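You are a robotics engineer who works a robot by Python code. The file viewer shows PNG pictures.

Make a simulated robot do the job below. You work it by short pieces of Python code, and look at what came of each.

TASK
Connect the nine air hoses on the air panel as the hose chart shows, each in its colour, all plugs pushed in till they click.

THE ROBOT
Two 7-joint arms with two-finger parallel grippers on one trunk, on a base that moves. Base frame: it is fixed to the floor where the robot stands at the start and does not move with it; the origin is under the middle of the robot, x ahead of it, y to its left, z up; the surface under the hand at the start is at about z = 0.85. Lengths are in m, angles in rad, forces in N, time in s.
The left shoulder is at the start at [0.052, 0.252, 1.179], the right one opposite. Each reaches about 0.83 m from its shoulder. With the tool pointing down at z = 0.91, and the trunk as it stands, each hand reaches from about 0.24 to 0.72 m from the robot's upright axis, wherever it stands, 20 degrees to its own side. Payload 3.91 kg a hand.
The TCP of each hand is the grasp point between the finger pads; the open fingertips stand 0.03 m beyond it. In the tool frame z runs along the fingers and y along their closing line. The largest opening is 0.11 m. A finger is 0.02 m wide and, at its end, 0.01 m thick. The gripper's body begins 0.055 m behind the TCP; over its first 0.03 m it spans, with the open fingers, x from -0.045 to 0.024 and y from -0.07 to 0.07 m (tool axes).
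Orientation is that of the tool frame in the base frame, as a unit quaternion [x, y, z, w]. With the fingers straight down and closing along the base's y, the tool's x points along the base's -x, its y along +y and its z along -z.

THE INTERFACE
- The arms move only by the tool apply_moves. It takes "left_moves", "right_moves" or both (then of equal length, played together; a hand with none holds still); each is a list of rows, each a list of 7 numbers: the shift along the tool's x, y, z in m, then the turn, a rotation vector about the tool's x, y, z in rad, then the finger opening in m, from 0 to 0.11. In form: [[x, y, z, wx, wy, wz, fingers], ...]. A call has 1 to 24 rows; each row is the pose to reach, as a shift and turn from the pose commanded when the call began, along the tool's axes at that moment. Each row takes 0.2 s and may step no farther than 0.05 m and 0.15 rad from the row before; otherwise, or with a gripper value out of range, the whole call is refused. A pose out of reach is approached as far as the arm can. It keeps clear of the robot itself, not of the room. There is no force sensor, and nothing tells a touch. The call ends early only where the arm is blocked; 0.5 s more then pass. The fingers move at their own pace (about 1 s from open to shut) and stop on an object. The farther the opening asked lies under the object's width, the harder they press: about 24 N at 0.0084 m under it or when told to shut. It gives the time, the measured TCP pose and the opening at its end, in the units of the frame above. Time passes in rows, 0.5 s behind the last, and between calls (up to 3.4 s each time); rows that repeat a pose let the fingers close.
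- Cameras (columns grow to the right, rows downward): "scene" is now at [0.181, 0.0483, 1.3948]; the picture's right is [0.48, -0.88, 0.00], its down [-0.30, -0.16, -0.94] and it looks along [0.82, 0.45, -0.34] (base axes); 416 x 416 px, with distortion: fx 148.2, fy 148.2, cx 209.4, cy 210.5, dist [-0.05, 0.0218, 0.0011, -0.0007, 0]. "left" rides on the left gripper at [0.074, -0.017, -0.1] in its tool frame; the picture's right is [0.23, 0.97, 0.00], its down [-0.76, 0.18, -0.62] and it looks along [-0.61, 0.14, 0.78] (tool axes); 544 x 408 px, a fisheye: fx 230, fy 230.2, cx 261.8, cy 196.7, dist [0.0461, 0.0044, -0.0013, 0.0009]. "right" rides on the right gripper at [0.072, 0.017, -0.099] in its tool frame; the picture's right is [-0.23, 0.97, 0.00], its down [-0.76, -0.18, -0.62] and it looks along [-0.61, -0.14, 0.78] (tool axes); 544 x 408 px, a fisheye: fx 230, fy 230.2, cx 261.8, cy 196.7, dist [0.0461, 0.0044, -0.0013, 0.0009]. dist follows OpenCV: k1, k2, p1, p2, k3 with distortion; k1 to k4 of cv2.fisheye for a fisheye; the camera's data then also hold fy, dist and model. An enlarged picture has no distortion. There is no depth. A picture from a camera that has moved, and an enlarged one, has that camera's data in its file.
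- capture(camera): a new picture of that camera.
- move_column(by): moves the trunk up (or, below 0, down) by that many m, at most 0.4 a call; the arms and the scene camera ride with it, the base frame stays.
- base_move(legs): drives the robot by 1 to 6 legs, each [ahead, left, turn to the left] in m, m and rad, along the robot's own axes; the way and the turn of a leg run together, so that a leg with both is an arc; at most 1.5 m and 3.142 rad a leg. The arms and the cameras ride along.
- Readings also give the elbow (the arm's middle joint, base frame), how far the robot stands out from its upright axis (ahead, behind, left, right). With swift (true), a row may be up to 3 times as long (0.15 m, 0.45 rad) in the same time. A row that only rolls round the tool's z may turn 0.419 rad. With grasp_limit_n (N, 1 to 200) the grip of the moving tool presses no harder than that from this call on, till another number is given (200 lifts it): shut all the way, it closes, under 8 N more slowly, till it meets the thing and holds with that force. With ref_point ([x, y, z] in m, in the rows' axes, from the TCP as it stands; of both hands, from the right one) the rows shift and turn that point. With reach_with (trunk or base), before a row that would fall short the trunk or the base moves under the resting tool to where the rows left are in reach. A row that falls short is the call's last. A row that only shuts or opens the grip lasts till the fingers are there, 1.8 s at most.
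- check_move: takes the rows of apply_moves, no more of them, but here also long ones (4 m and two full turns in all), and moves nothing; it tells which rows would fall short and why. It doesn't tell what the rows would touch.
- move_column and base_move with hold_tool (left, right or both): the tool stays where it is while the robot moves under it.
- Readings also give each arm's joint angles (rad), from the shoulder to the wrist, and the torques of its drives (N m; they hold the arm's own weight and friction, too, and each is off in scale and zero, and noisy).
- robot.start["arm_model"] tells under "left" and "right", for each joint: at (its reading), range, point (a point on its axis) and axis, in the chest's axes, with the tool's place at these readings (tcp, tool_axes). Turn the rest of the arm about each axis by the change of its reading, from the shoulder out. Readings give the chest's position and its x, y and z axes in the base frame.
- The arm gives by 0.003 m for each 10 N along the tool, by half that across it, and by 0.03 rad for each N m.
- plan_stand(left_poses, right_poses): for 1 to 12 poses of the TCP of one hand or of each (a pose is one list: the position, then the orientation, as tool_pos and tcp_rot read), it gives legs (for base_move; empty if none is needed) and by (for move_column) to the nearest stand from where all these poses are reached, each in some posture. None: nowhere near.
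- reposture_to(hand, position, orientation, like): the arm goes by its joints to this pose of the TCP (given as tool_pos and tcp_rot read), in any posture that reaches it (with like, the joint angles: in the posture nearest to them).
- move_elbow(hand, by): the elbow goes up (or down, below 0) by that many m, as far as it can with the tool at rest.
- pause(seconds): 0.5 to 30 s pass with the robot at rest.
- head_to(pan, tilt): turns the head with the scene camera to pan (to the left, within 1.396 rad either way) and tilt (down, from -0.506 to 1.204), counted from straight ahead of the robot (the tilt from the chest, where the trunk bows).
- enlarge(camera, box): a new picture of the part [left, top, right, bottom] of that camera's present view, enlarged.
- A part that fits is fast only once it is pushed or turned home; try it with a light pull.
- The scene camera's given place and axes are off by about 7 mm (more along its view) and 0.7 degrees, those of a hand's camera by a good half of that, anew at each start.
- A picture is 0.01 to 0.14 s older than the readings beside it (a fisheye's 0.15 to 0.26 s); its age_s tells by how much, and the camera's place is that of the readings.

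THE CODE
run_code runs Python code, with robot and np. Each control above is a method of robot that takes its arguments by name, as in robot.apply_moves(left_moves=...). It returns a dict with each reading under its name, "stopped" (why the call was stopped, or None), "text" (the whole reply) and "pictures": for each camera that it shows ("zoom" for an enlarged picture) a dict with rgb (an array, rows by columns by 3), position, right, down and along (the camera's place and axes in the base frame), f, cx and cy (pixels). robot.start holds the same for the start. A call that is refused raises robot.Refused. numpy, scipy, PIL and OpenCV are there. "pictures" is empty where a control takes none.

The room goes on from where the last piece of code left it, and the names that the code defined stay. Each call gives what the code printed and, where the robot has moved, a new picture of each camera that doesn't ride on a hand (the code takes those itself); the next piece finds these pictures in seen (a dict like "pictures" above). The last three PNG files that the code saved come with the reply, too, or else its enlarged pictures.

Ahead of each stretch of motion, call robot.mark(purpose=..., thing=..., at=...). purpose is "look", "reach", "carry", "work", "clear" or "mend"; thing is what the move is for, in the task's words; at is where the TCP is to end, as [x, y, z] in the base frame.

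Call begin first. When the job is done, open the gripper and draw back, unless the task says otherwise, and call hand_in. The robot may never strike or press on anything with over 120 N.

Request:
begin()

```text
The code runs in /workdir/runs/start0.
time: 0.0
left_tool_pos: [0.2288, 0.2852, 1.293]
left_tcp_rot: [0.0, 1.0, 0.0, 0.0]
left_width: 0.1099
left_joint angles: [0.623, 2.241, 0.635, 2.169, -0.506, 1.759, -2.279]
left_joint torques: [2.7, 7.26, 2.83, -5.81, 0.08, 0.03, 0.04]
left_elbow: [0.0257, 0.5029, 1.4008]
right_tool_pos: [0.2963, 0.0348, 1.2799]
right_tcp_rot: [0.001, 1.0, 0.0, 0.0]
right_width: 0.11
right_joint angles: [2.372, 0.019, -1.049, 1.662, -1.065, 2.011, -1.274]
right_joint torques: [13.07, 1.51, 8.4, -3.28, -0.01, 0.04, -0.07]
right_elbow: [0.352, -0.2328, 1.3272]
trunk travel left (down, up): [-0.439, 0.076]
robot x, y, heading: [-0.001, -0.0035, 0.002]
stands out: [0.423, 0.28, 0.581, 0.319]
chest position: [0.033, -0.0001, 1.1869]
chest axes: [[0.9254, 0.0, -0.379], [0.0, 1.0, 0.0], [0.379, 0.0, 0.9254]]
head pan, tilt: [0.499, 0.351]
at 0 s; pictures: scene
```

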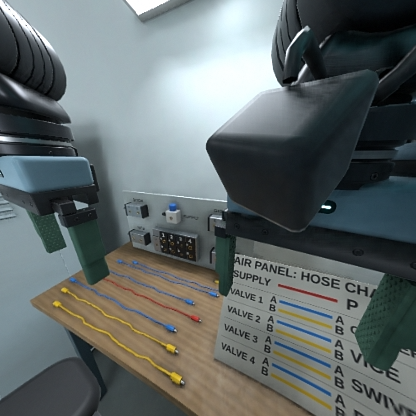

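```python
import json
from PIL import Image
print(robot.start.keys())
print(robot.start['text'])
print(robot.start['arm_model'])
def save(p,name):
    Image.fromarray(p['rgb']).save(name)
for c in ['left','right']:
    r=robot.capture(camera=c)
    p=r['pictures'][c]
    print(c,{k:v for k,v in p.items() if k!='rgb'})
    save(p,c+'.png')
r=robot.enlarge(camera='scene',box=[110,180,240,310])
print({k:v for k,v in r['pictures']['zoom'].items() if k!='rgb'}, r['pictures']['zoom']['rgb'].shape)
save(r['pictures']['zoom'],'z.png')
```

```text
dict_keys(['stopped', 'text', 'time', 'left_tool_pos', 'left_tcp_rot', 'left_width', 'left_joint angles', 'left_joint torques', 'left_elbow', 'right_tool_pos', 'right_tcp_rot', 'right_width', 'right_joint angles', 'right_joint torques', 'right_elbow', 'trunk travel left (down, up)', 'robot x, y, heading', 'stands out', 'chest position', 'chest axes', 'head pan, tilt', 'pictures', 'arm_model'])
time: 0.0
left_tool_pos: [0.2288, 0.2852, 1.293]
left_tcp_rot: [0.0, 1.0, 0.0, 0.0]
left_width: 0.1099
left_joint angles: [0.623, 2.241, 0.635, 2.169, -0.506, 1.759, -2.279]
left_joint torques: [2.7, 7.26, 2.83, -5.81, 0.08, 0.03, 0.04]
left_elbow: [0.0257, 0.5029, 1.4008]
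right_tool_pos: [0.2963, 0.0348, 1.2799]
right_tcp_rot: [0.001, 1.0, 0.0, 0.0]
right_width: 0.11
right_joint angles: [2.372, 0.019, -1.049, 1.662, -1.065, 2.011, -1.274]
right_joint torques: [13.07, 1.51, 8.4, -3.28, -0.01, 0.04, -0.07]
right_elbow: [0.352, -0.2328, 1.3272]
trunk travel left (down, up): [-0.439, 0.076]
robot x, y, heading: [-0.001, -0.0035, 0.002]
stands out: [0.423, 0.28, 0.581, 0.319]
chest position: [0.033, -0.0001, 1.1869]
chest axes: [[0.9254, 0.0, -0.379], [0.0, 1.0, 0.0], [0.379, 0.0, 0.9254]]
head pan, tilt: [0.499, 0.351]
{'left': {'at': [0.62291, 2.24153, 0.63478, 2.1691, -0.50562, 1.75894, -2.27888], 'range': [[-1.15192, 2.96706], [-0.40143, 2.56563], [-2.56563, 2.56563], [0.03491, 2.51327], [-2.86234, 2.86234], [-2.00713, 2.00713], [-3.00197, 3.00197]], 'point': [[0.02, 0.182, 0.0], [0.02, 0.252, 0.0], [-0.0162, 0.3302, 0.0504], [-0.0892, 0.5016, 0.1934], [-0.0405, 0.4415, 0.2611], [0.0682, 0.2857, 0.3479], [0.0891, 0.2857, 0.297]], 'axis': [[0.0, -1.0, 0.0], [0.8122, 0.0, 0.5834], [0.3626, -0.7834, -0.5048], [0.8496, 0.5005, -0.1663], [-0.5207, 0.7458, -0.4156], [0.7026, 0.6508, 0.2877], [-0.379, 0.0002, 0.9254]], 'slides': [False, False, False, False, False, False, False], 'tcp': [0.1402, 0.2857, 0.1721], 'tool_axes': [[-0.9254, -0.0006, -0.379], [-0.0005, 1.0, -0.0004], [0.379, -0.0002, -0.9254]]}, 'right': {'at': [2.3712, 0.0199, -1.04982, 1.66086, -1.06395, 2.00992, -1.27444], 'range': [[-1.15192, 2.96706], [-0.40143, 2.56563], [-2.56563, 2.56563], [0.03491, 2.51327], [-2.86234, 2.86234], [-2.00713, 2.00713], [-3.00197, 3.00197]], 'point': [[0.02, -0.182, 0.0], [0.02, -0.252, 0.0], [0.0895, -0.254, 0.0716], [0.2414, -0.2326, 0.2495], [0.2213, -0.1458, 0.3007], [0.1364, 0.035, 0.362], [0.1573, 0.035, 0.3111]], 'axis': [[0.0, -1.0, 0.0], [0.7176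, 0.0, -0.6965], [0.6963, -0.0199, 0.7175], [-0.6293, -0.4976, 0.597], [-0.4064, 0.8654, 0.293], [-0.8846, -0.2925, -0.3632], [0.3798, 0.0003, -0.9251]], 'slides': [False, False, False, False, False, False, False], 'tcp': [0.2086, 0.0351, 0.1862], 'tool_axes': [[-0.9251, -0.0004, -0.3798], [-0.0005, 1.0, 0.0001], [0.3798, 0.0003, -0.9251]]}}
left {'position': array([0.1546, 0.2672, 1.3929]), 'right': array([-2.273e-01,  9.738e-01, -7.000e-04]), 'down': array([0.7617, 0.1781, 0.6229]), 'along': array([ 0.6067,  0.1411, -0.7823]), 'f': 230.0, 'cx': 261.8, 'cy': 196.7, 'fy': 230.2, 'dist': array([ 0.0461,  0.0044, -0.0013,  0.0009]), 'model': 'fisheye', 'age_s': 0.246}
right {'position': array([0.2238, 0.0514, 1.3797]), 'right': array([0.2278, 0.9737, 0.0016]), 'down': array([ 0.7604, -0.179 ,  0.6244]), 'along': array([ 0.6082, -0.141 , -0.7811]), 'f': 230.0, 'cx': 261.8, 'cy': 196.7, 'fy': 230.2, 'dist': array([ 0.0461,  0.0044, -0.0013,  0.0009]), 'model': 'fisheye', 'age_s': 0.195}
{'position': array([0.181 , 0.0483, 1.3948]), 'right': array([ 0.4793, -0.8776,  0.    ]), 'down': array([-0.3009, -0.1644, -0.9394]), 'along': array([ 0.8244,  0.4503, -0.3429]), 'f': 462.9, 'cx': 318.3, 'cy': 97.4, 'age_s': 0.023} (416, 416, 3)
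at 0 s; pictures: left.png, right.png, z.png
```

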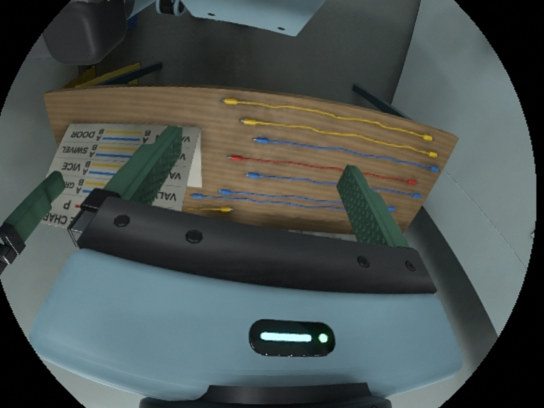

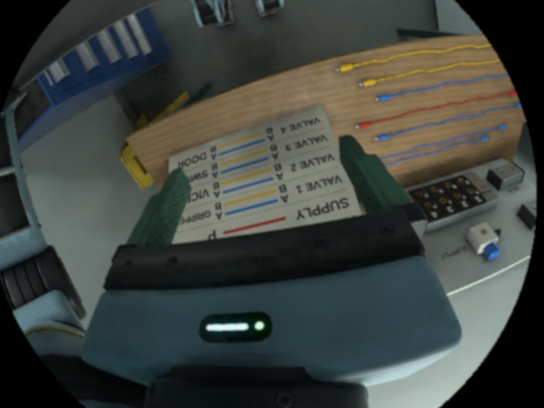

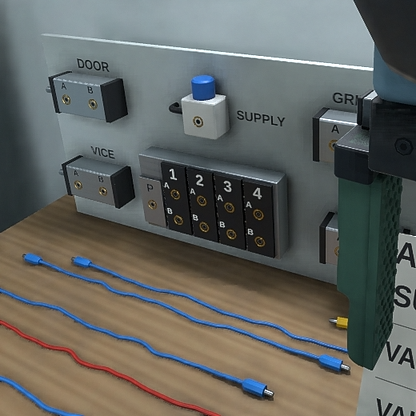

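```python
def zoom(cam,box,name):
    r=robot.enlarge(camera=cam,box=box)
    p=r['pictures']['zoom']; save(p,name); return p
zoom('scene',[210,230,416,416],'a.png')
zoom('scene',[30,230,230,416],'b.png')
p=zoom('right',[150,90,370,260],'c.png')
Image.fromarray(p['rgb'][::-1,::-1]).save('c.png')
```

```text
at 0 s; pictures: a.png, b.png, c.png
```

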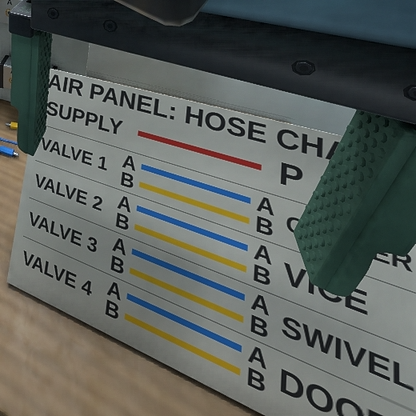

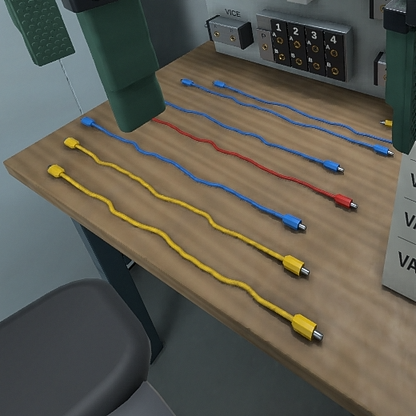

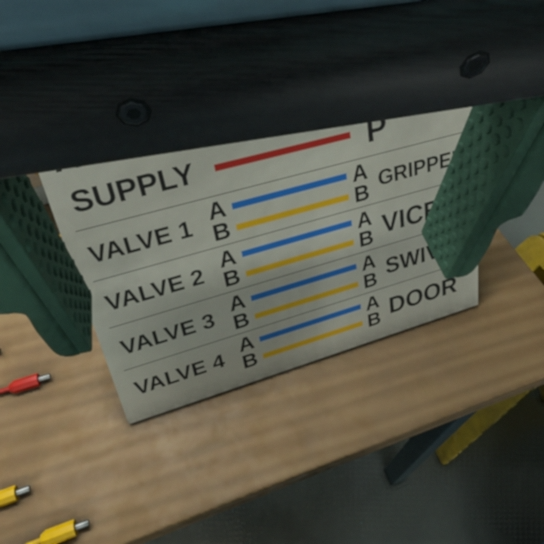

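```python
import cv2
from scipy.spatial.transform import Rotation as Rot
np.set_printoptions(precision=4,suppress=True,linewidth=150)
def camR(p): return np.array([p['right'],p['down'],p['along']]).T
def ray(p,u,v):
    f=p['f'];fy=p.get('fy',f)
    K=np.array([[f,0,p['cx']],[0,fy,p['cy']],[0,0,1.]])
    pt=np.array([[[u,v]]],float)
    if 'dist' in p and p.get('model')=='fisheye':
        x=(u-p['cx'])/f;y=(v-p['cy'])/fy; td=np.hypot(x,y); k=p['dist']; t=td
        for i in range(20):
            t=td/(1+k[0]*t**2+k[1]*t**4+k[2]*t**6+k[3]*t**8)
        d=np.array([np.sin(t)*x/max(td,1e-12),np.sin(t)*y/max(td,1e-12),np.cos(t)])
    elif 'dist' in p:
        n=cv2.undistortPointsIter(pt,K,np.array(p['dist'],float),None,None,(3,100,1e-9))[0,0]; d=np.array([n[0],n[1],1])
    else:
        d=np.array([(u-p['cx'])/f,(v-p['cy'])/fy,1])
    d=camR(p)@d
    return np.array(p['position']),d/np.linalg.norm(d)
def proj(p,X):
    X=np.atleast_2d(np.array(X,float)); c=(X-p['position'])@camR(p)
    f=p['f'];fy=p.get('fy',f)
    if 'dist' in p and p.get('model')=='fisheye':
        r=np.hypot(c[:,0],c[:,1]); t=np.arctan2(r,c[:,2]);k=p['dist']
        td=t*(1+k[0]*t**2+k[1]*t**4+k[2]*t**6+k[3]*t**8)
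        x=c[:,0]/np.maximum(r,1e-12)*td;y=c[:,1]/np.maximum(r,1e-12)*td
    elif 'dist' in p:
        x=c[:,0]/c[:,2];y=c[:,1]/c[:,2];k=p['dist'];r2=x*x+y*y
        s=1+k[0]*r2+k[1]*r2**2+k[4]*r2**3
        x,y=x*s+2*k[2]*x*y+k[3]*(r2+2*x*x), y*s+k[2]*(r2+2*y*y)+2*k[3]*x*y
    else:
        x=c[:,0]/c[:,2];y=c[:,1]/c[:,2]
    o=np.stack([x*f+p['cx'],y*fy+p['cy']],1)
    return o[0] if len(o)==1 else o
def onz(p,u,v,z):
    o,d=ray(p,u,v); return o+d*(z-o[2])/d[2]
def tri(rays):
    A=np.zeros((3,3));b=np.zeros(3)
    for o,d in rays:
        M=np.eye(3)-np.outer(d,d);A+=M;b+=M@o
    X=np.linalg.solve(A,b)
    return X,[float(np.linalg.norm(np.cross(X-o,d))) for o,d in rays]
def zoom(cam,box,name=None,scale=1):
    r=robot.enlarge(camera=cam,box=[int(round(b)) for b in box])
    p=r['pictures']['zoom']
    if name:
        im=Image.fromarray(p['rgb'])
        if scale!=1: im=im.resize((im.width*scale,im.height*scale),Image.LANCZOS)
        im.save(name)
    return p
zs1=zoom('scene',[120,195,190,265],'a.png',2)
zr1=zoom('right',[400,140,544,284],'b.png',2)
zl1=zoom('left',[180,85,320,225],'c.png',2)
for p in (zs1,zr1,zl1): print({k:v for k,v in p.items() if k!='rgb'},p['rgb'].shape)
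```

```text
{'position': array([0.181 , 0.0483, 1.3948]), 'right': array([ 0.4793, -0.8776,  0.    ]), 'down': array([-0.3009, -0.1644, -0.9394]), 'along': array([ 0.8244,  0.4503, -0.3429]), 'f': 861.0, 'cx': 528.5, 'cy': 92.8, 'age_s': 0.023} (416, 416, 3)
{'position': array([0.2238, 0.0514, 1.3797]), 'right': array([0.2278, 0.9737, 0.0016]), 'down': array([ 0.7604, -0.179 ,  0.6244]), 'along': array([ 0.6082, -0.141 , -0.7811]), 'f': 126.8, 'cx': 271.8, 'cy': 271.8, 'age_s': 0.195} (544, 544, 3)
{'position': array([0.1546, 0.2672, 1.3929]), 'right': array([-0.2273,  0.9738, -0.0007]), 'down': array([0.7617, 0.1781, 0.6229]), 'along': array([ 0.6067,  0.1411, -0.7823]), 'f': 806.3, 'cx': 320.4, 'cy': 438.7, 'age_s': 0.246} (544, 544, 3)
at 0 s; pictures: a.png, b.png, c.png
```

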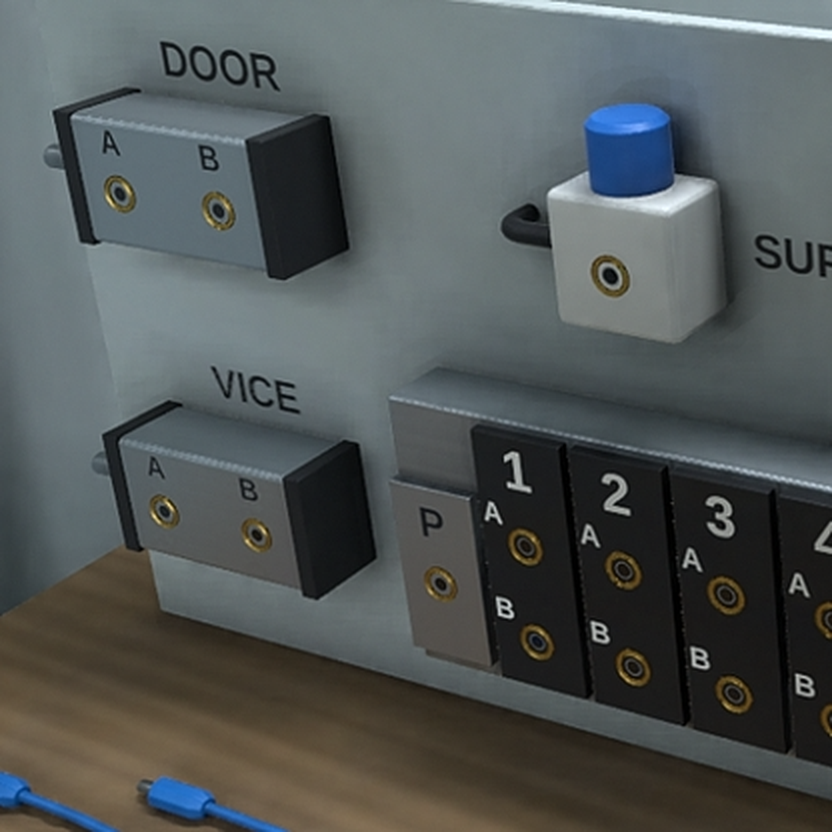

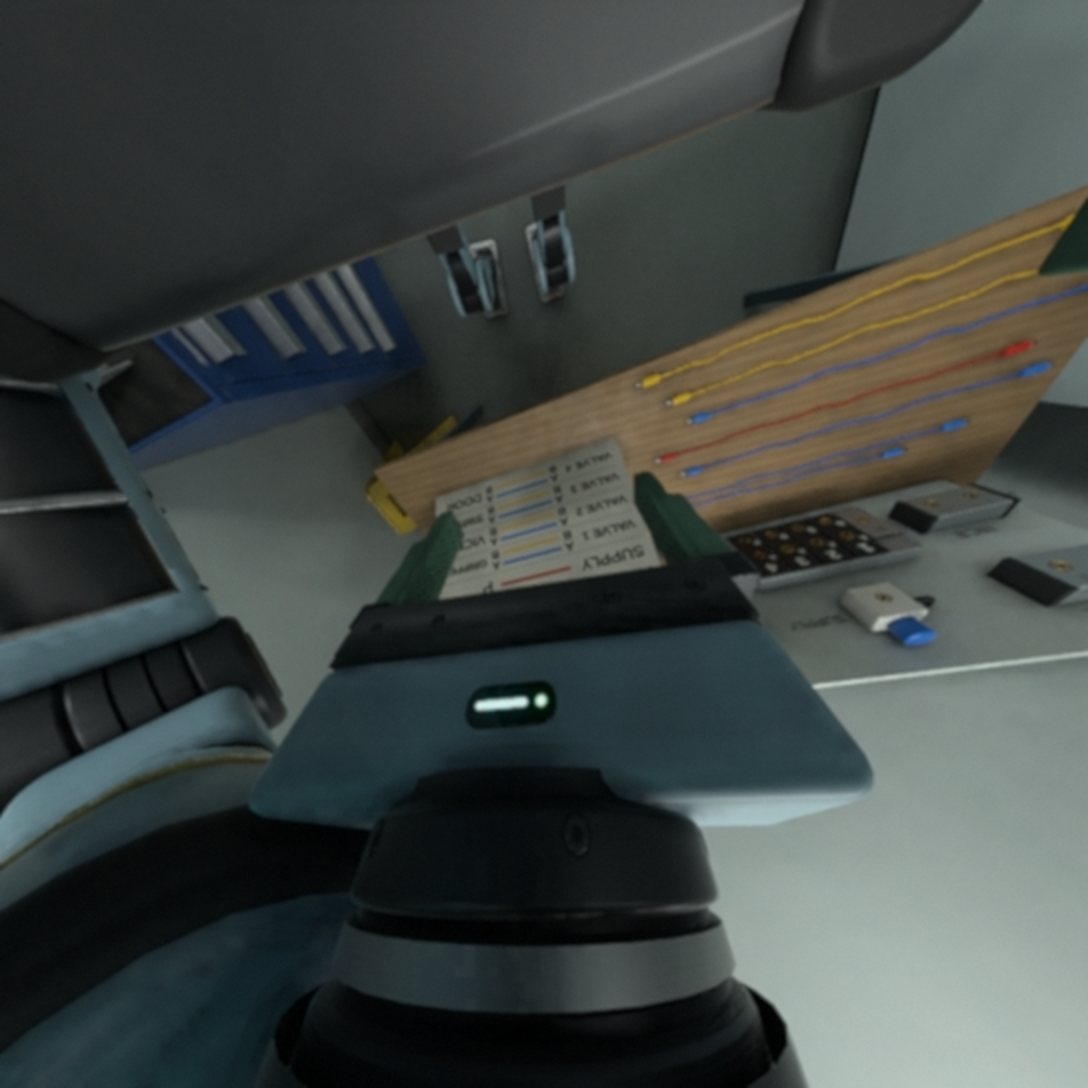

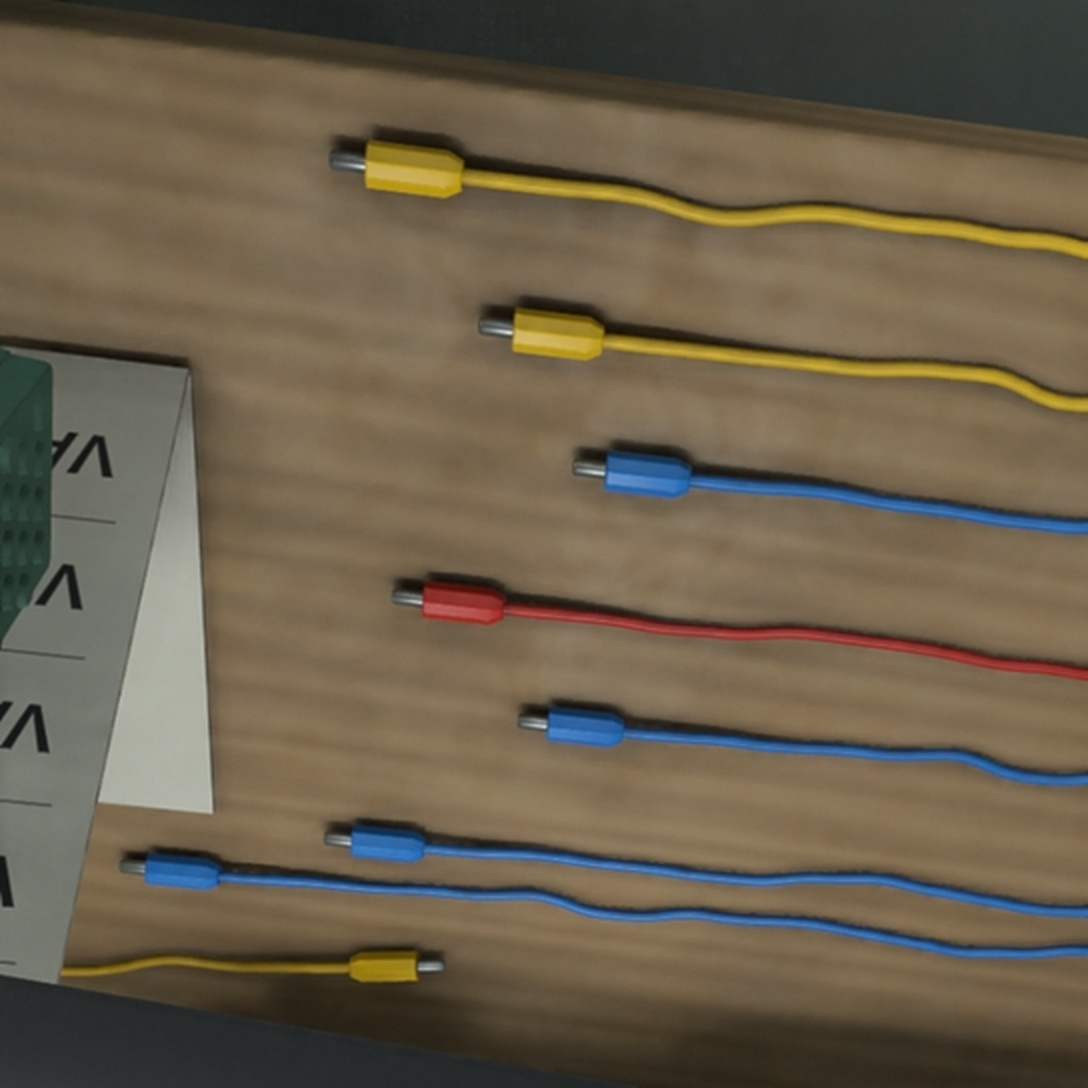

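```python
zs2=zoom('scene',[150,280,250,400],'a.png',2)
zl2=zoom('left',[370,110,470,230],'b.png',2)
zr2=zoom('right',[400,160,500,260],'c.png',2)
for p in (zs2,zl2,zr2): print({k:v for k,v in p.items() if k!='rgb'},p['rgb'].shape)
for q in [(412,168),(556,333),(647,474),(462,603),(585,727),(388,843),(181,870),(384,967),(188,368),(213,812)]:
    print(q,onz(zl1,q[0]/2,q[1]/2,0.857))
```

```text
{'position': array([0.181 , 0.0483, 1.3948]), 'right': array([ 0.4793, -0.8776,  0.    ]), 'down': array([-0.3009, -0.1644, -0.9394]), 'along': array([ 0.8244,  0.4503, -0.3429]), 'f': 501.7, 'cx': 240.3, 'cy': -237.3, 'age_s': 0.023} (416, 416, 3)
{'position': array([0.1546, 0.2672, 1.3929]), 'right': array([-0.2273,  0.9738, -0.0007]), 'down': array([0.7617, 0.1781, 0.6229]), 'along': array([ 0.6067,  0.1411, -0.7823]), 'f': 718.2, 'cx': -362.7, 'cy': 391.5, 'age_s': 0.246} (544, 544, 3)
{'position': array([0.2238, 0.0514, 1.3797]), 'right': array([0.2278, 0.9737, 0.0016]), 'down': array([ 0.7604, -0.179 ,  0.6244]), 'along': array([ 0.6082, -0.141 , -0.7811]), 'f': 607.2, 'cx': -408.2, 'cy': 217.2, 'age_s': 0.195} (544, 544, 3)
(412, 168) [0.3088 0.2289 0.857 ]
(556, 333) [0.3498 0.2833 0.857 ]
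(647, 474) [0.3918 0.3245 0.857 ]
(462, 603) [0.4577 0.2689 0.857 ]
(585, 727) [0.5012 0.3251 0.857 ]
(388, 843) [0.5764 0.2569 0.857 ]
(181, 870) [0.6107 0.1734 0.857 ]
(384, 967) [0.6458 0.2643 0.857 ]
(188, 368) [0.39  0.164 0.857]
(213, 812) [0.5768 0.1846 0.857 ]
at 0 s; pictures: a.png, b.png, c.png
```

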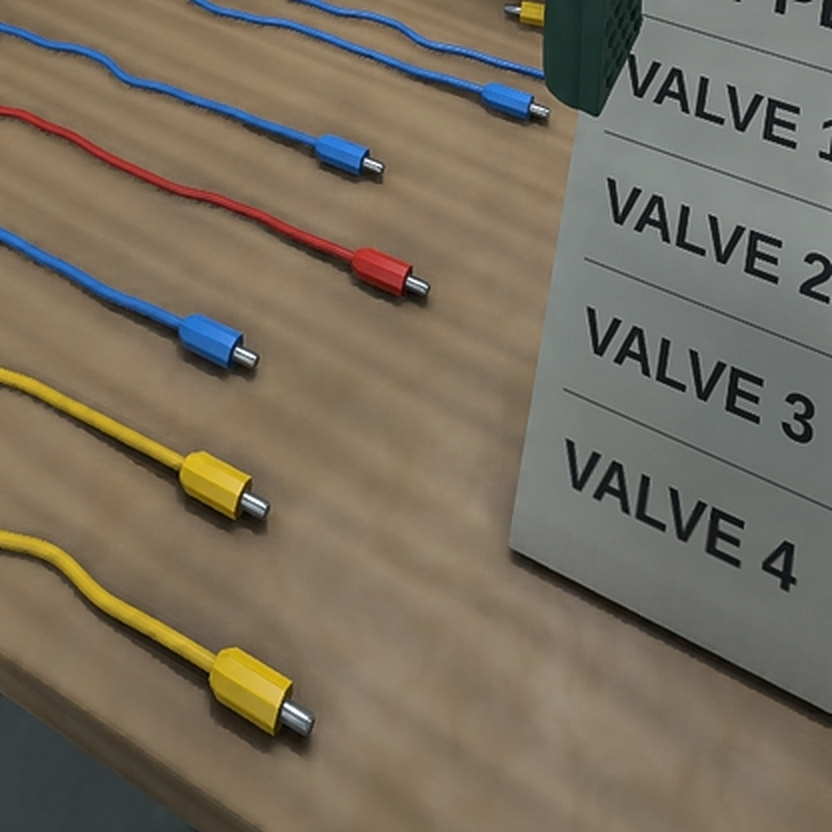

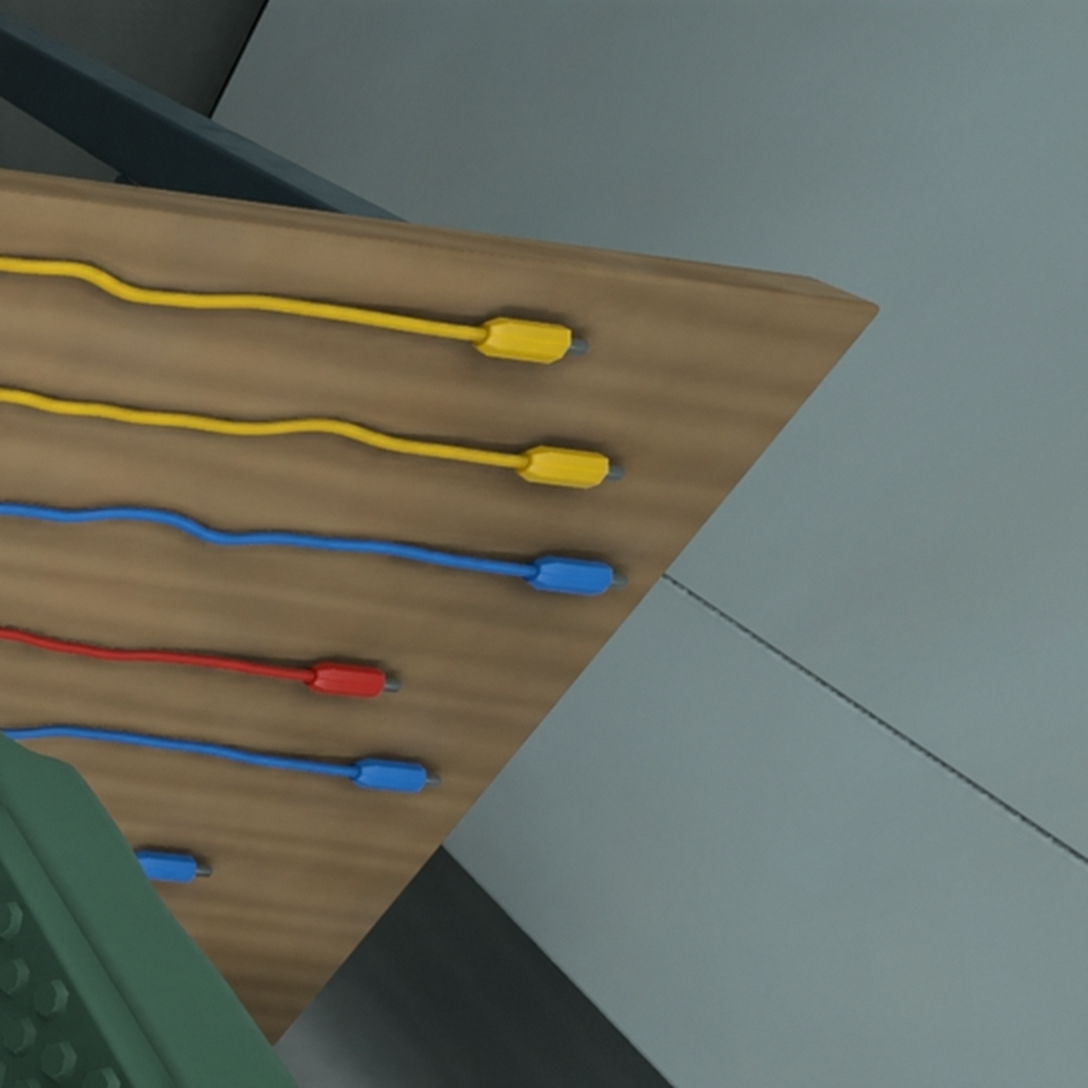

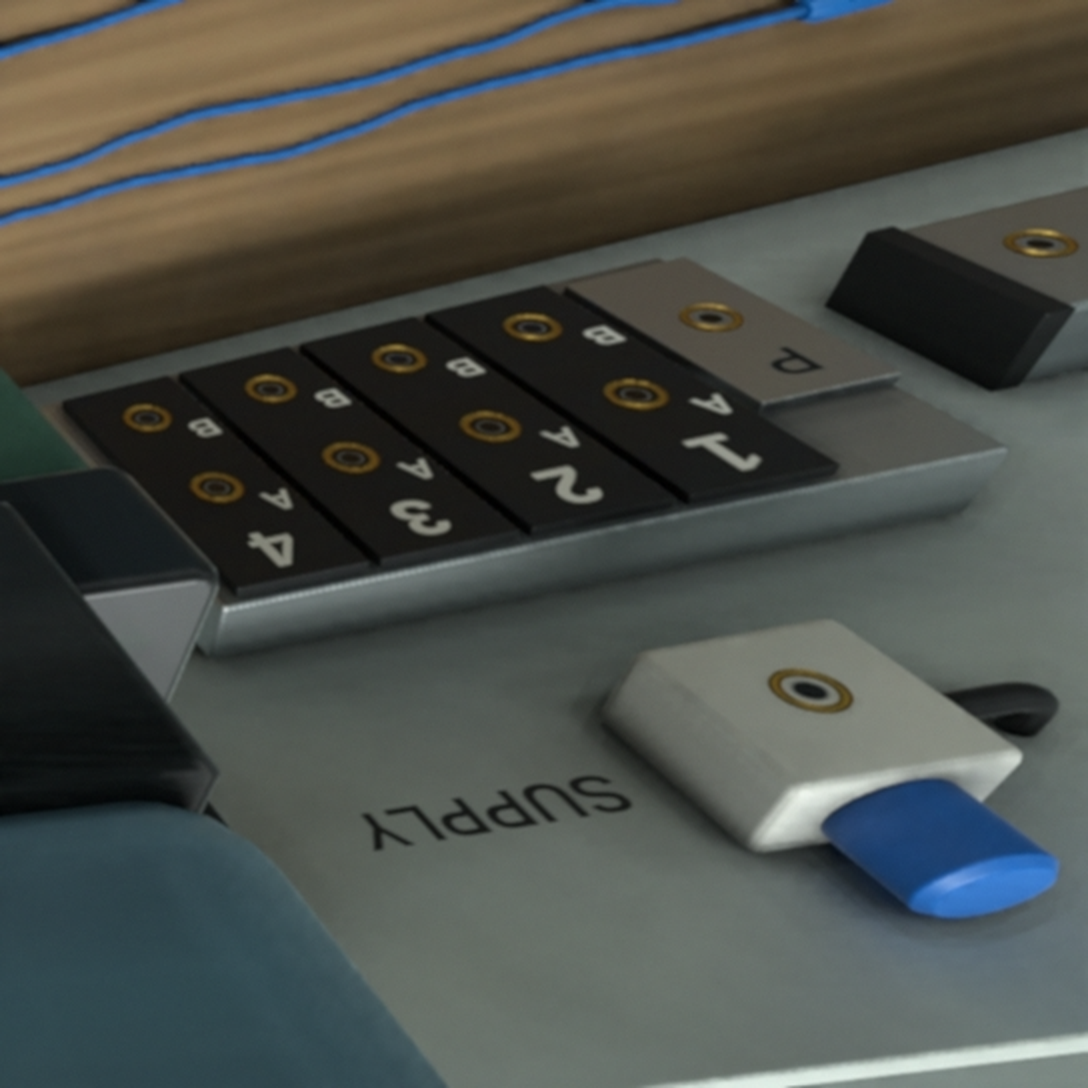

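```python
for a,b in [((412,168),(251,690)),((556,333),(216,485)),((647,474),(211,340)),((462,603),(381,270)),((585,727),(341,154)),((388,843),(508,101))]:
    print(tri([ray(zl1,a[0]/2,a[1]/2),ray(zs2,b[0]/2,b[1]/2)]))
print('left ends')
for q in [(525,340),(565,467),(572,576),(347,680),(390,775),(165,866),(878,310),(665,575),(275,1040),(810,280),(0,170)]:
    print(q,onz(zl2,q[0]/2,q[1]/2,0.857))
print('ports')
S={'sup':(610,275),'P':(440,583),'1A':(525,546),'1B':(537,641),'2A':(622,569),'2B':(633,666),'3A':(726,594),'3B':(733,694),'vB':(256,535)}
Rr={'sup':(810,690),'P':(711,318),'1A':(636,393),'1B':(532,327),'2A':(490,425),'2B':(399,358),'3A':(350,457),'3B':(270,388),'vB':(1040,242)}
for k in S: print(k,tri([ray(zs1,S[k][0]/2,S[k][1]/2),ray(zr2,Rr[k][0]/2,Rr[k][1]/2)]))
```

```text
(array([0.3196, 0.2276, 0.8344]), [0.004178164259903553, 0.004178164259903514])
(array([0.3622, 0.2843, 0.8342]), [0.0038785214282431512, 0.003878521428243277])
(array([0.4058, 0.3274, 0.8345]), [0.00367083984483333, 0.0036708398448335577])
(array([0.4724, 0.2693, 0.839 ]), [0.003948477275328548, 0.003948477275328653])
(array([0.5172, 0.3276, 0.8384]), [0.0033115958175898436, 0.0033115958175900014])
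(array([0.5958, 0.2567, 0.8384]), [0.0037745734638147247, 0.0037745734638148162])
left ends
(525, 340) [0.2502 0.7805 0.857 ]
(565, 467) [0.2915 0.8362 0.857 ]
(572, 576) [0.3337 0.8782 0.857 ]
(347, 680) [0.4022 0.8211 0.857 ]
(390, 775) [0.4449 0.8781 0.857 ]
(165, 866) [0.5205 0.8091 0.857 ]
(878, 310) [0.21   0.9014 0.857 ]
(665, 575) [0.3242 0.9165 0.857 ]
(275, 1040) [0.6213 0.9467 0.857 ]
(810, 280) [0.2065 0.8665 0.857 ]
(0, 170) [0.2399 0.5518 0.857 ]
ports
sup (array([0.7497, 0.6038, 1.0659]), [0.0035135582589242253, 0.0035135582589240245])
P (array([0.7381, 0.7414, 0.8575]), [0.0028917899950121383, 0.0028917899950116066])
1A (array([0.7218, 0.6527, 0.9162]), [0.0031553642517625187, 0.003155364251762312])
1B (array([0.7169, 0.6467, 0.864 ]), [0.0030587675435759538, 0.0030587675435759147])
2A (array([0.7109, 0.5753, 0.932 ]), [0.0037014297118739374, 0.0037014297118737882])
2B (array([0.7008, 0.5645, 0.8869]), [0.003291399565567198, 0.0032913995655670636])
3A (array([0.7002, 0.5017, 0.9476]), [0.003632717440507842, 0.0036327174405077142])
3B (array([0.6984, 0.5004, 0.8951]), [0.003390728983089771, 0.0033907289830900776])
vB (array([0.7392, 0.9001, 0.8412]), [0.002449275215701401, 0.002449275215701468])
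at 0 s; pictures: none, as the robot has not moved
```

```python
print('wall/floor',onz(zl2,105,59,0),onz(zl2,134,0,0),onz(zl2,221,423,0),onz(zl2,337,543,0))
print('panel foot',onz(zs1,80,306,0.845),onz(zs1,416,397,0.845))
yaw=0.106
F=np.array([np.cos(yaw),np.sin(yaw),0]);Lf=np.array([-np.sin(yaw),np.cos(yaw),0])
pf=onz(zs1,80,306,0.845)@F
print(pf,onz(zs1,416,397,0.845)@F)
def onplane(p,u,v,n,c):
    o,d=ray(p,u,v); return o+d*(c-o@n)/(d@n)
S.update({'vA':(164,510),'dA':(120,193),'dB':(218,210)})
for k in S:
    X=onplane(zs1,S[k][0]/2,S[k][1]/2,F,pf-0.05);print(k,X,X@F,X@Lf)
z=zoom('left',[0,0,272,272],'a.png',2)
z=zoom('right',[60,0,330,200],'b.png',2)
z=zoom('scene',[0,100,130,330],'c.png',2)
```

```text
wall/floor [0.2925 1.1681 0.    ] [0.1972 1.1577 0.    ] [0.9941 2.0008 0.    ] [1.3216 2.6772 0.    ]
panel foot [0.6589 0.8763 0.845 ] [0.715  0.4613 0.845 ]
0.7478891595625143 0.7598369469302317
sup [0.6481 0.5053 1.1275] 0.6978891595625143 0.43387324602427996
P [0.6363 0.6157 0.9579] 0.6978891595625143 0.5449330270329321
1A [0.6418 0.5644 0.9895] 0.6978891595625143 0.49335248632792045
1B [0.6418 0.5642 0.9407] 0.6978891595625143 0.4931230623136527
2A [0.6472 0.5138 0.9904] 0.6978891595625143 0.44242167313095465
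2B [0.6472 0.5131 0.9416] 0.6978891595625143 0.4417412821229098
3A [0.6526 0.4622 0.9911] 0.6978891595625144 0.3905662883068187
3B [0.6526 0.4626 0.9416] 0.6978891595625141 0.39090933844004255
vB [0.6246 0.7257 0.9568] 0.6978891595625143 0.655526101215624
vA [0.6183 0.7849 0.9569] 0.6978891595625143 0.715065699205889
dA [0.6197 0.7717 1.1241] 0.6978891595625143 0.7017693449614334
dB [0.626  0.7125 1.1246] 0.6978891595625142 0.6422878862629161
at 0 s; pictures: a.png, b.png, c.png
```

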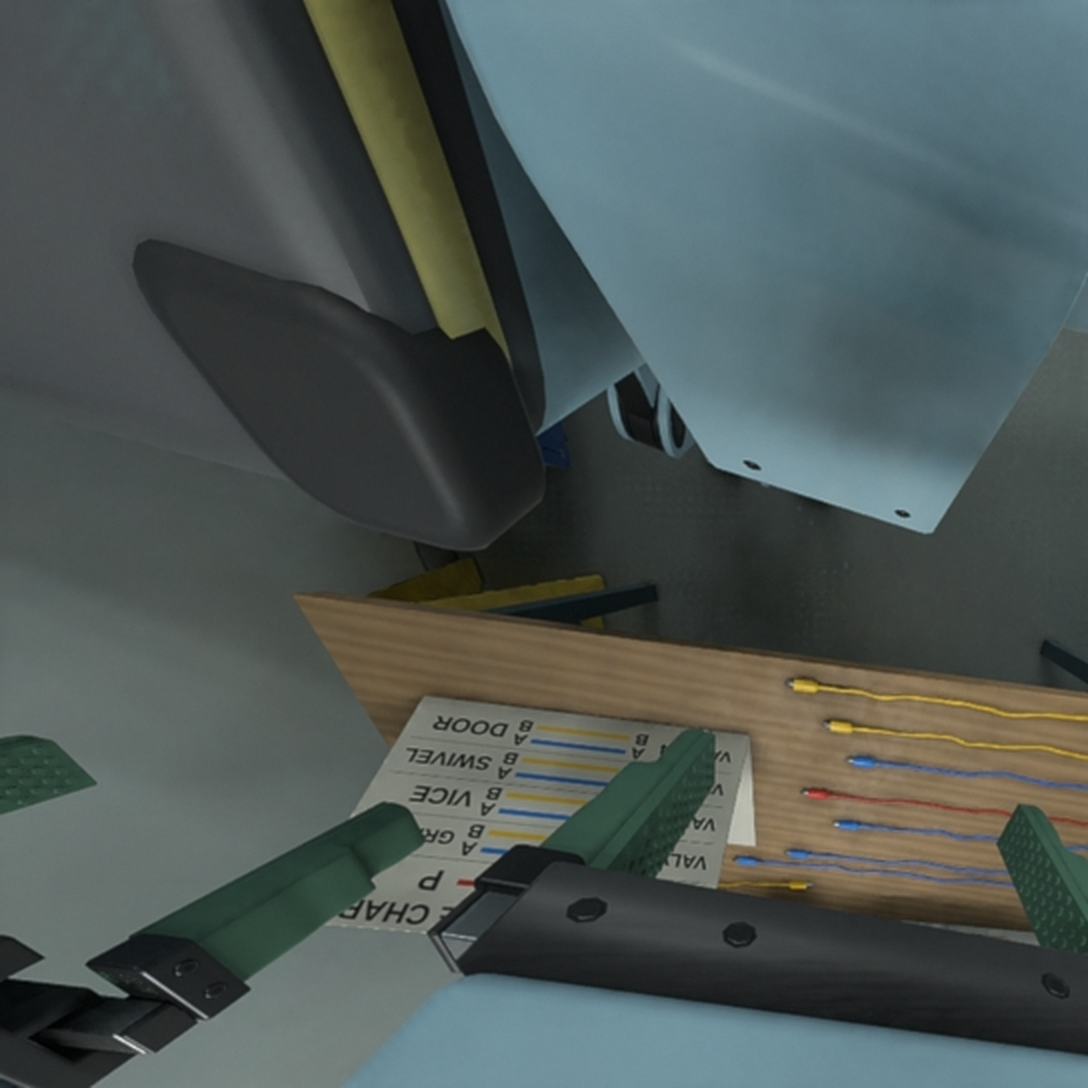

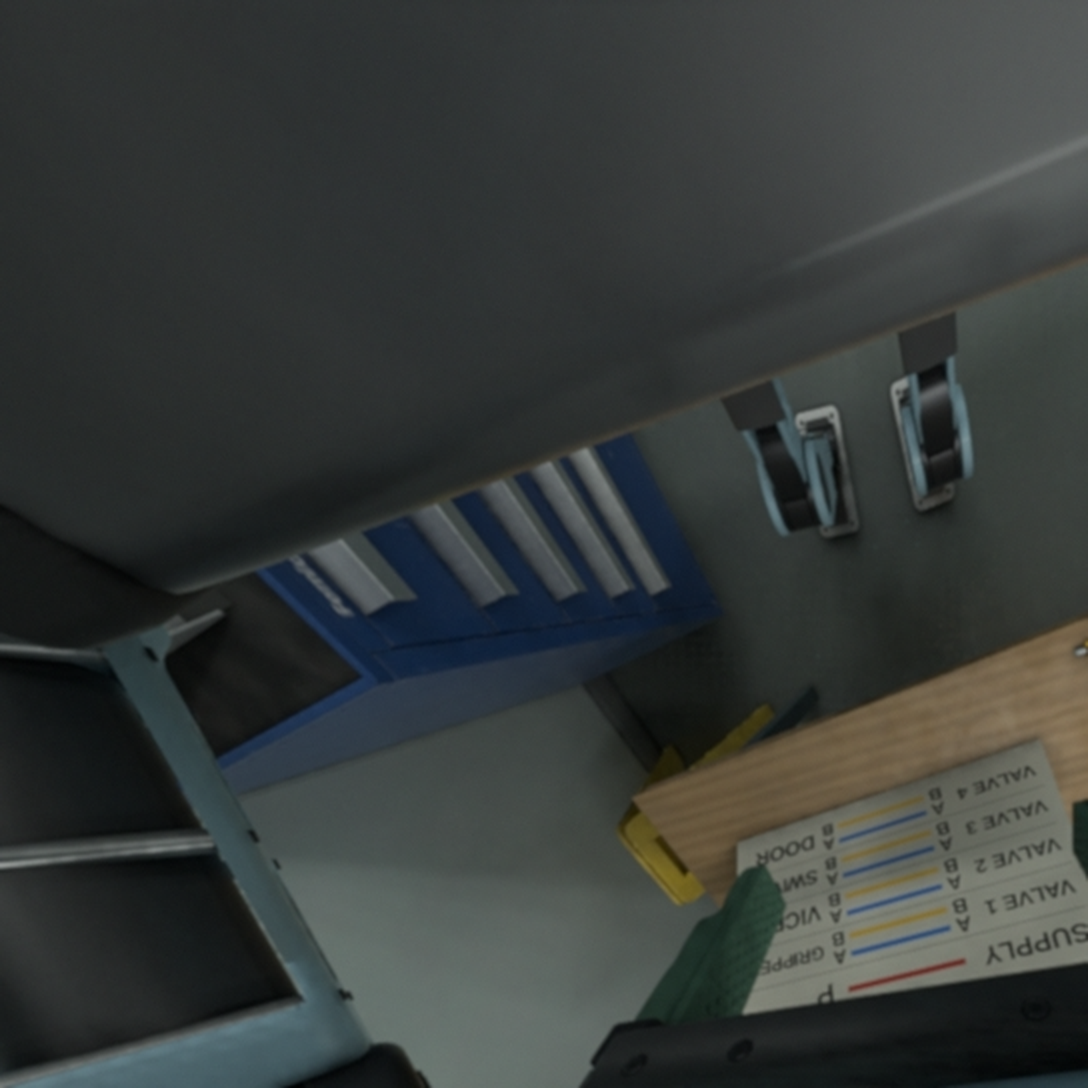

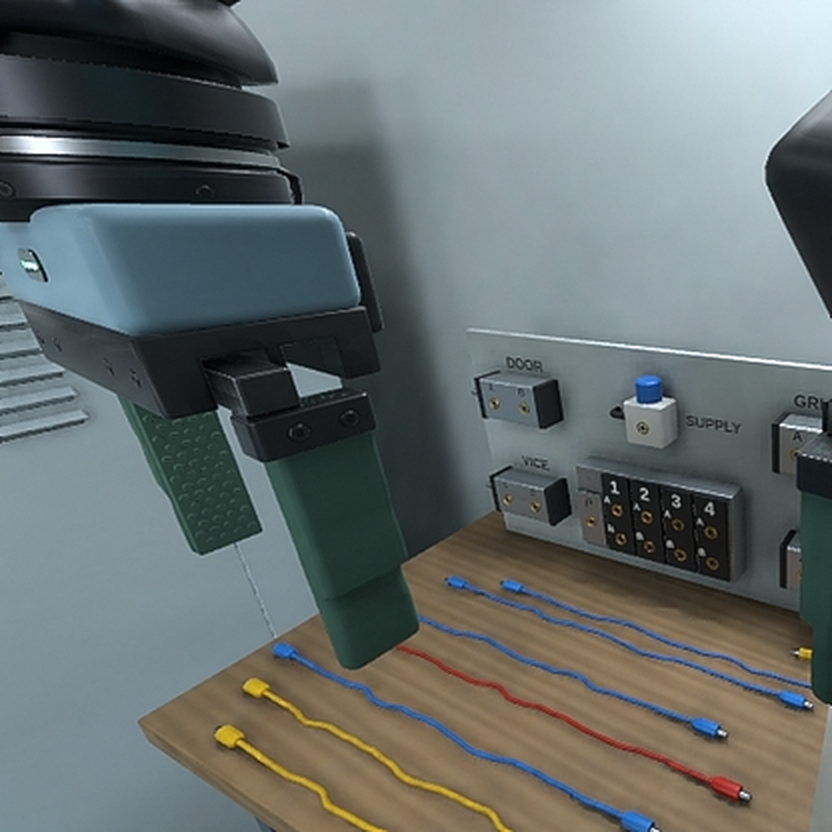

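```python
zs3=zoom('scene',[155,205,225,275],'a.png',2)
zs4=zoom('scene',[45,245,145,320],'b.png',2)
Z=np.array([0,0,1.])
def W(f,l,z): return F*f+Lf*l+Z*z
def T(X): X=np.array(X); return np.array([X@F,X@Lf,X[2]])
def ori(psi,th):
    d=np.array([np.cos(psi),np.sin(psi),0]); z=np.sin(th)*d-np.cos(th)*Z; x=-np.cos(th)*d-np.sin(th)*Z
    return np.array([x,np.cross(z,x),z]).T
def pose(P,R): return list(map(float,P))+list(map(float,Rot.from_matrix(R).as_quat()))
th=np.radians(25)
Lp=[pose(W(f,l,0.875),ori(yaw+np.pi/2,th)) for f,l in [(0.33,0.75),(0.425,0.838),(0.535,0.826),(0.63,0.665)]]+[pose(W(0.73,l,z),ori(yaw,th)) for l,z in [(0.73,0.96),(0.73,1.13),(0.39,0.95),(0.55,0.96)]]
Rp=[pose(W(f,l,0.875),ori(yaw-np.pi/2,th)) for f,l in [(0.33,0.195),(0.425,0.28),(0.533,0.27),(0.626,0.108)]]+[pose(W(0.73,l,z),ori(yaw,th)) for l,z in [(0.15,0.96),(0.15,1.13),(0.45,0.95),(0.45,1.13)]]
r=robot.plan_stand(left_poses=Lp,right_poses=Rp);print(r)
```

```text
{'stopped': None, 'text': 'legs: [[0.15, 0.225, 0.0], [0.0, 0.0, 0.524]]\nby: 0.0', 'legs': [[0.15, 0.225, 0.0], [0.0, 0.0, 0.524]], 'by': 0.0, 'pictures': {}}
at 0 s; pictures: scene, a.png, b.png
```

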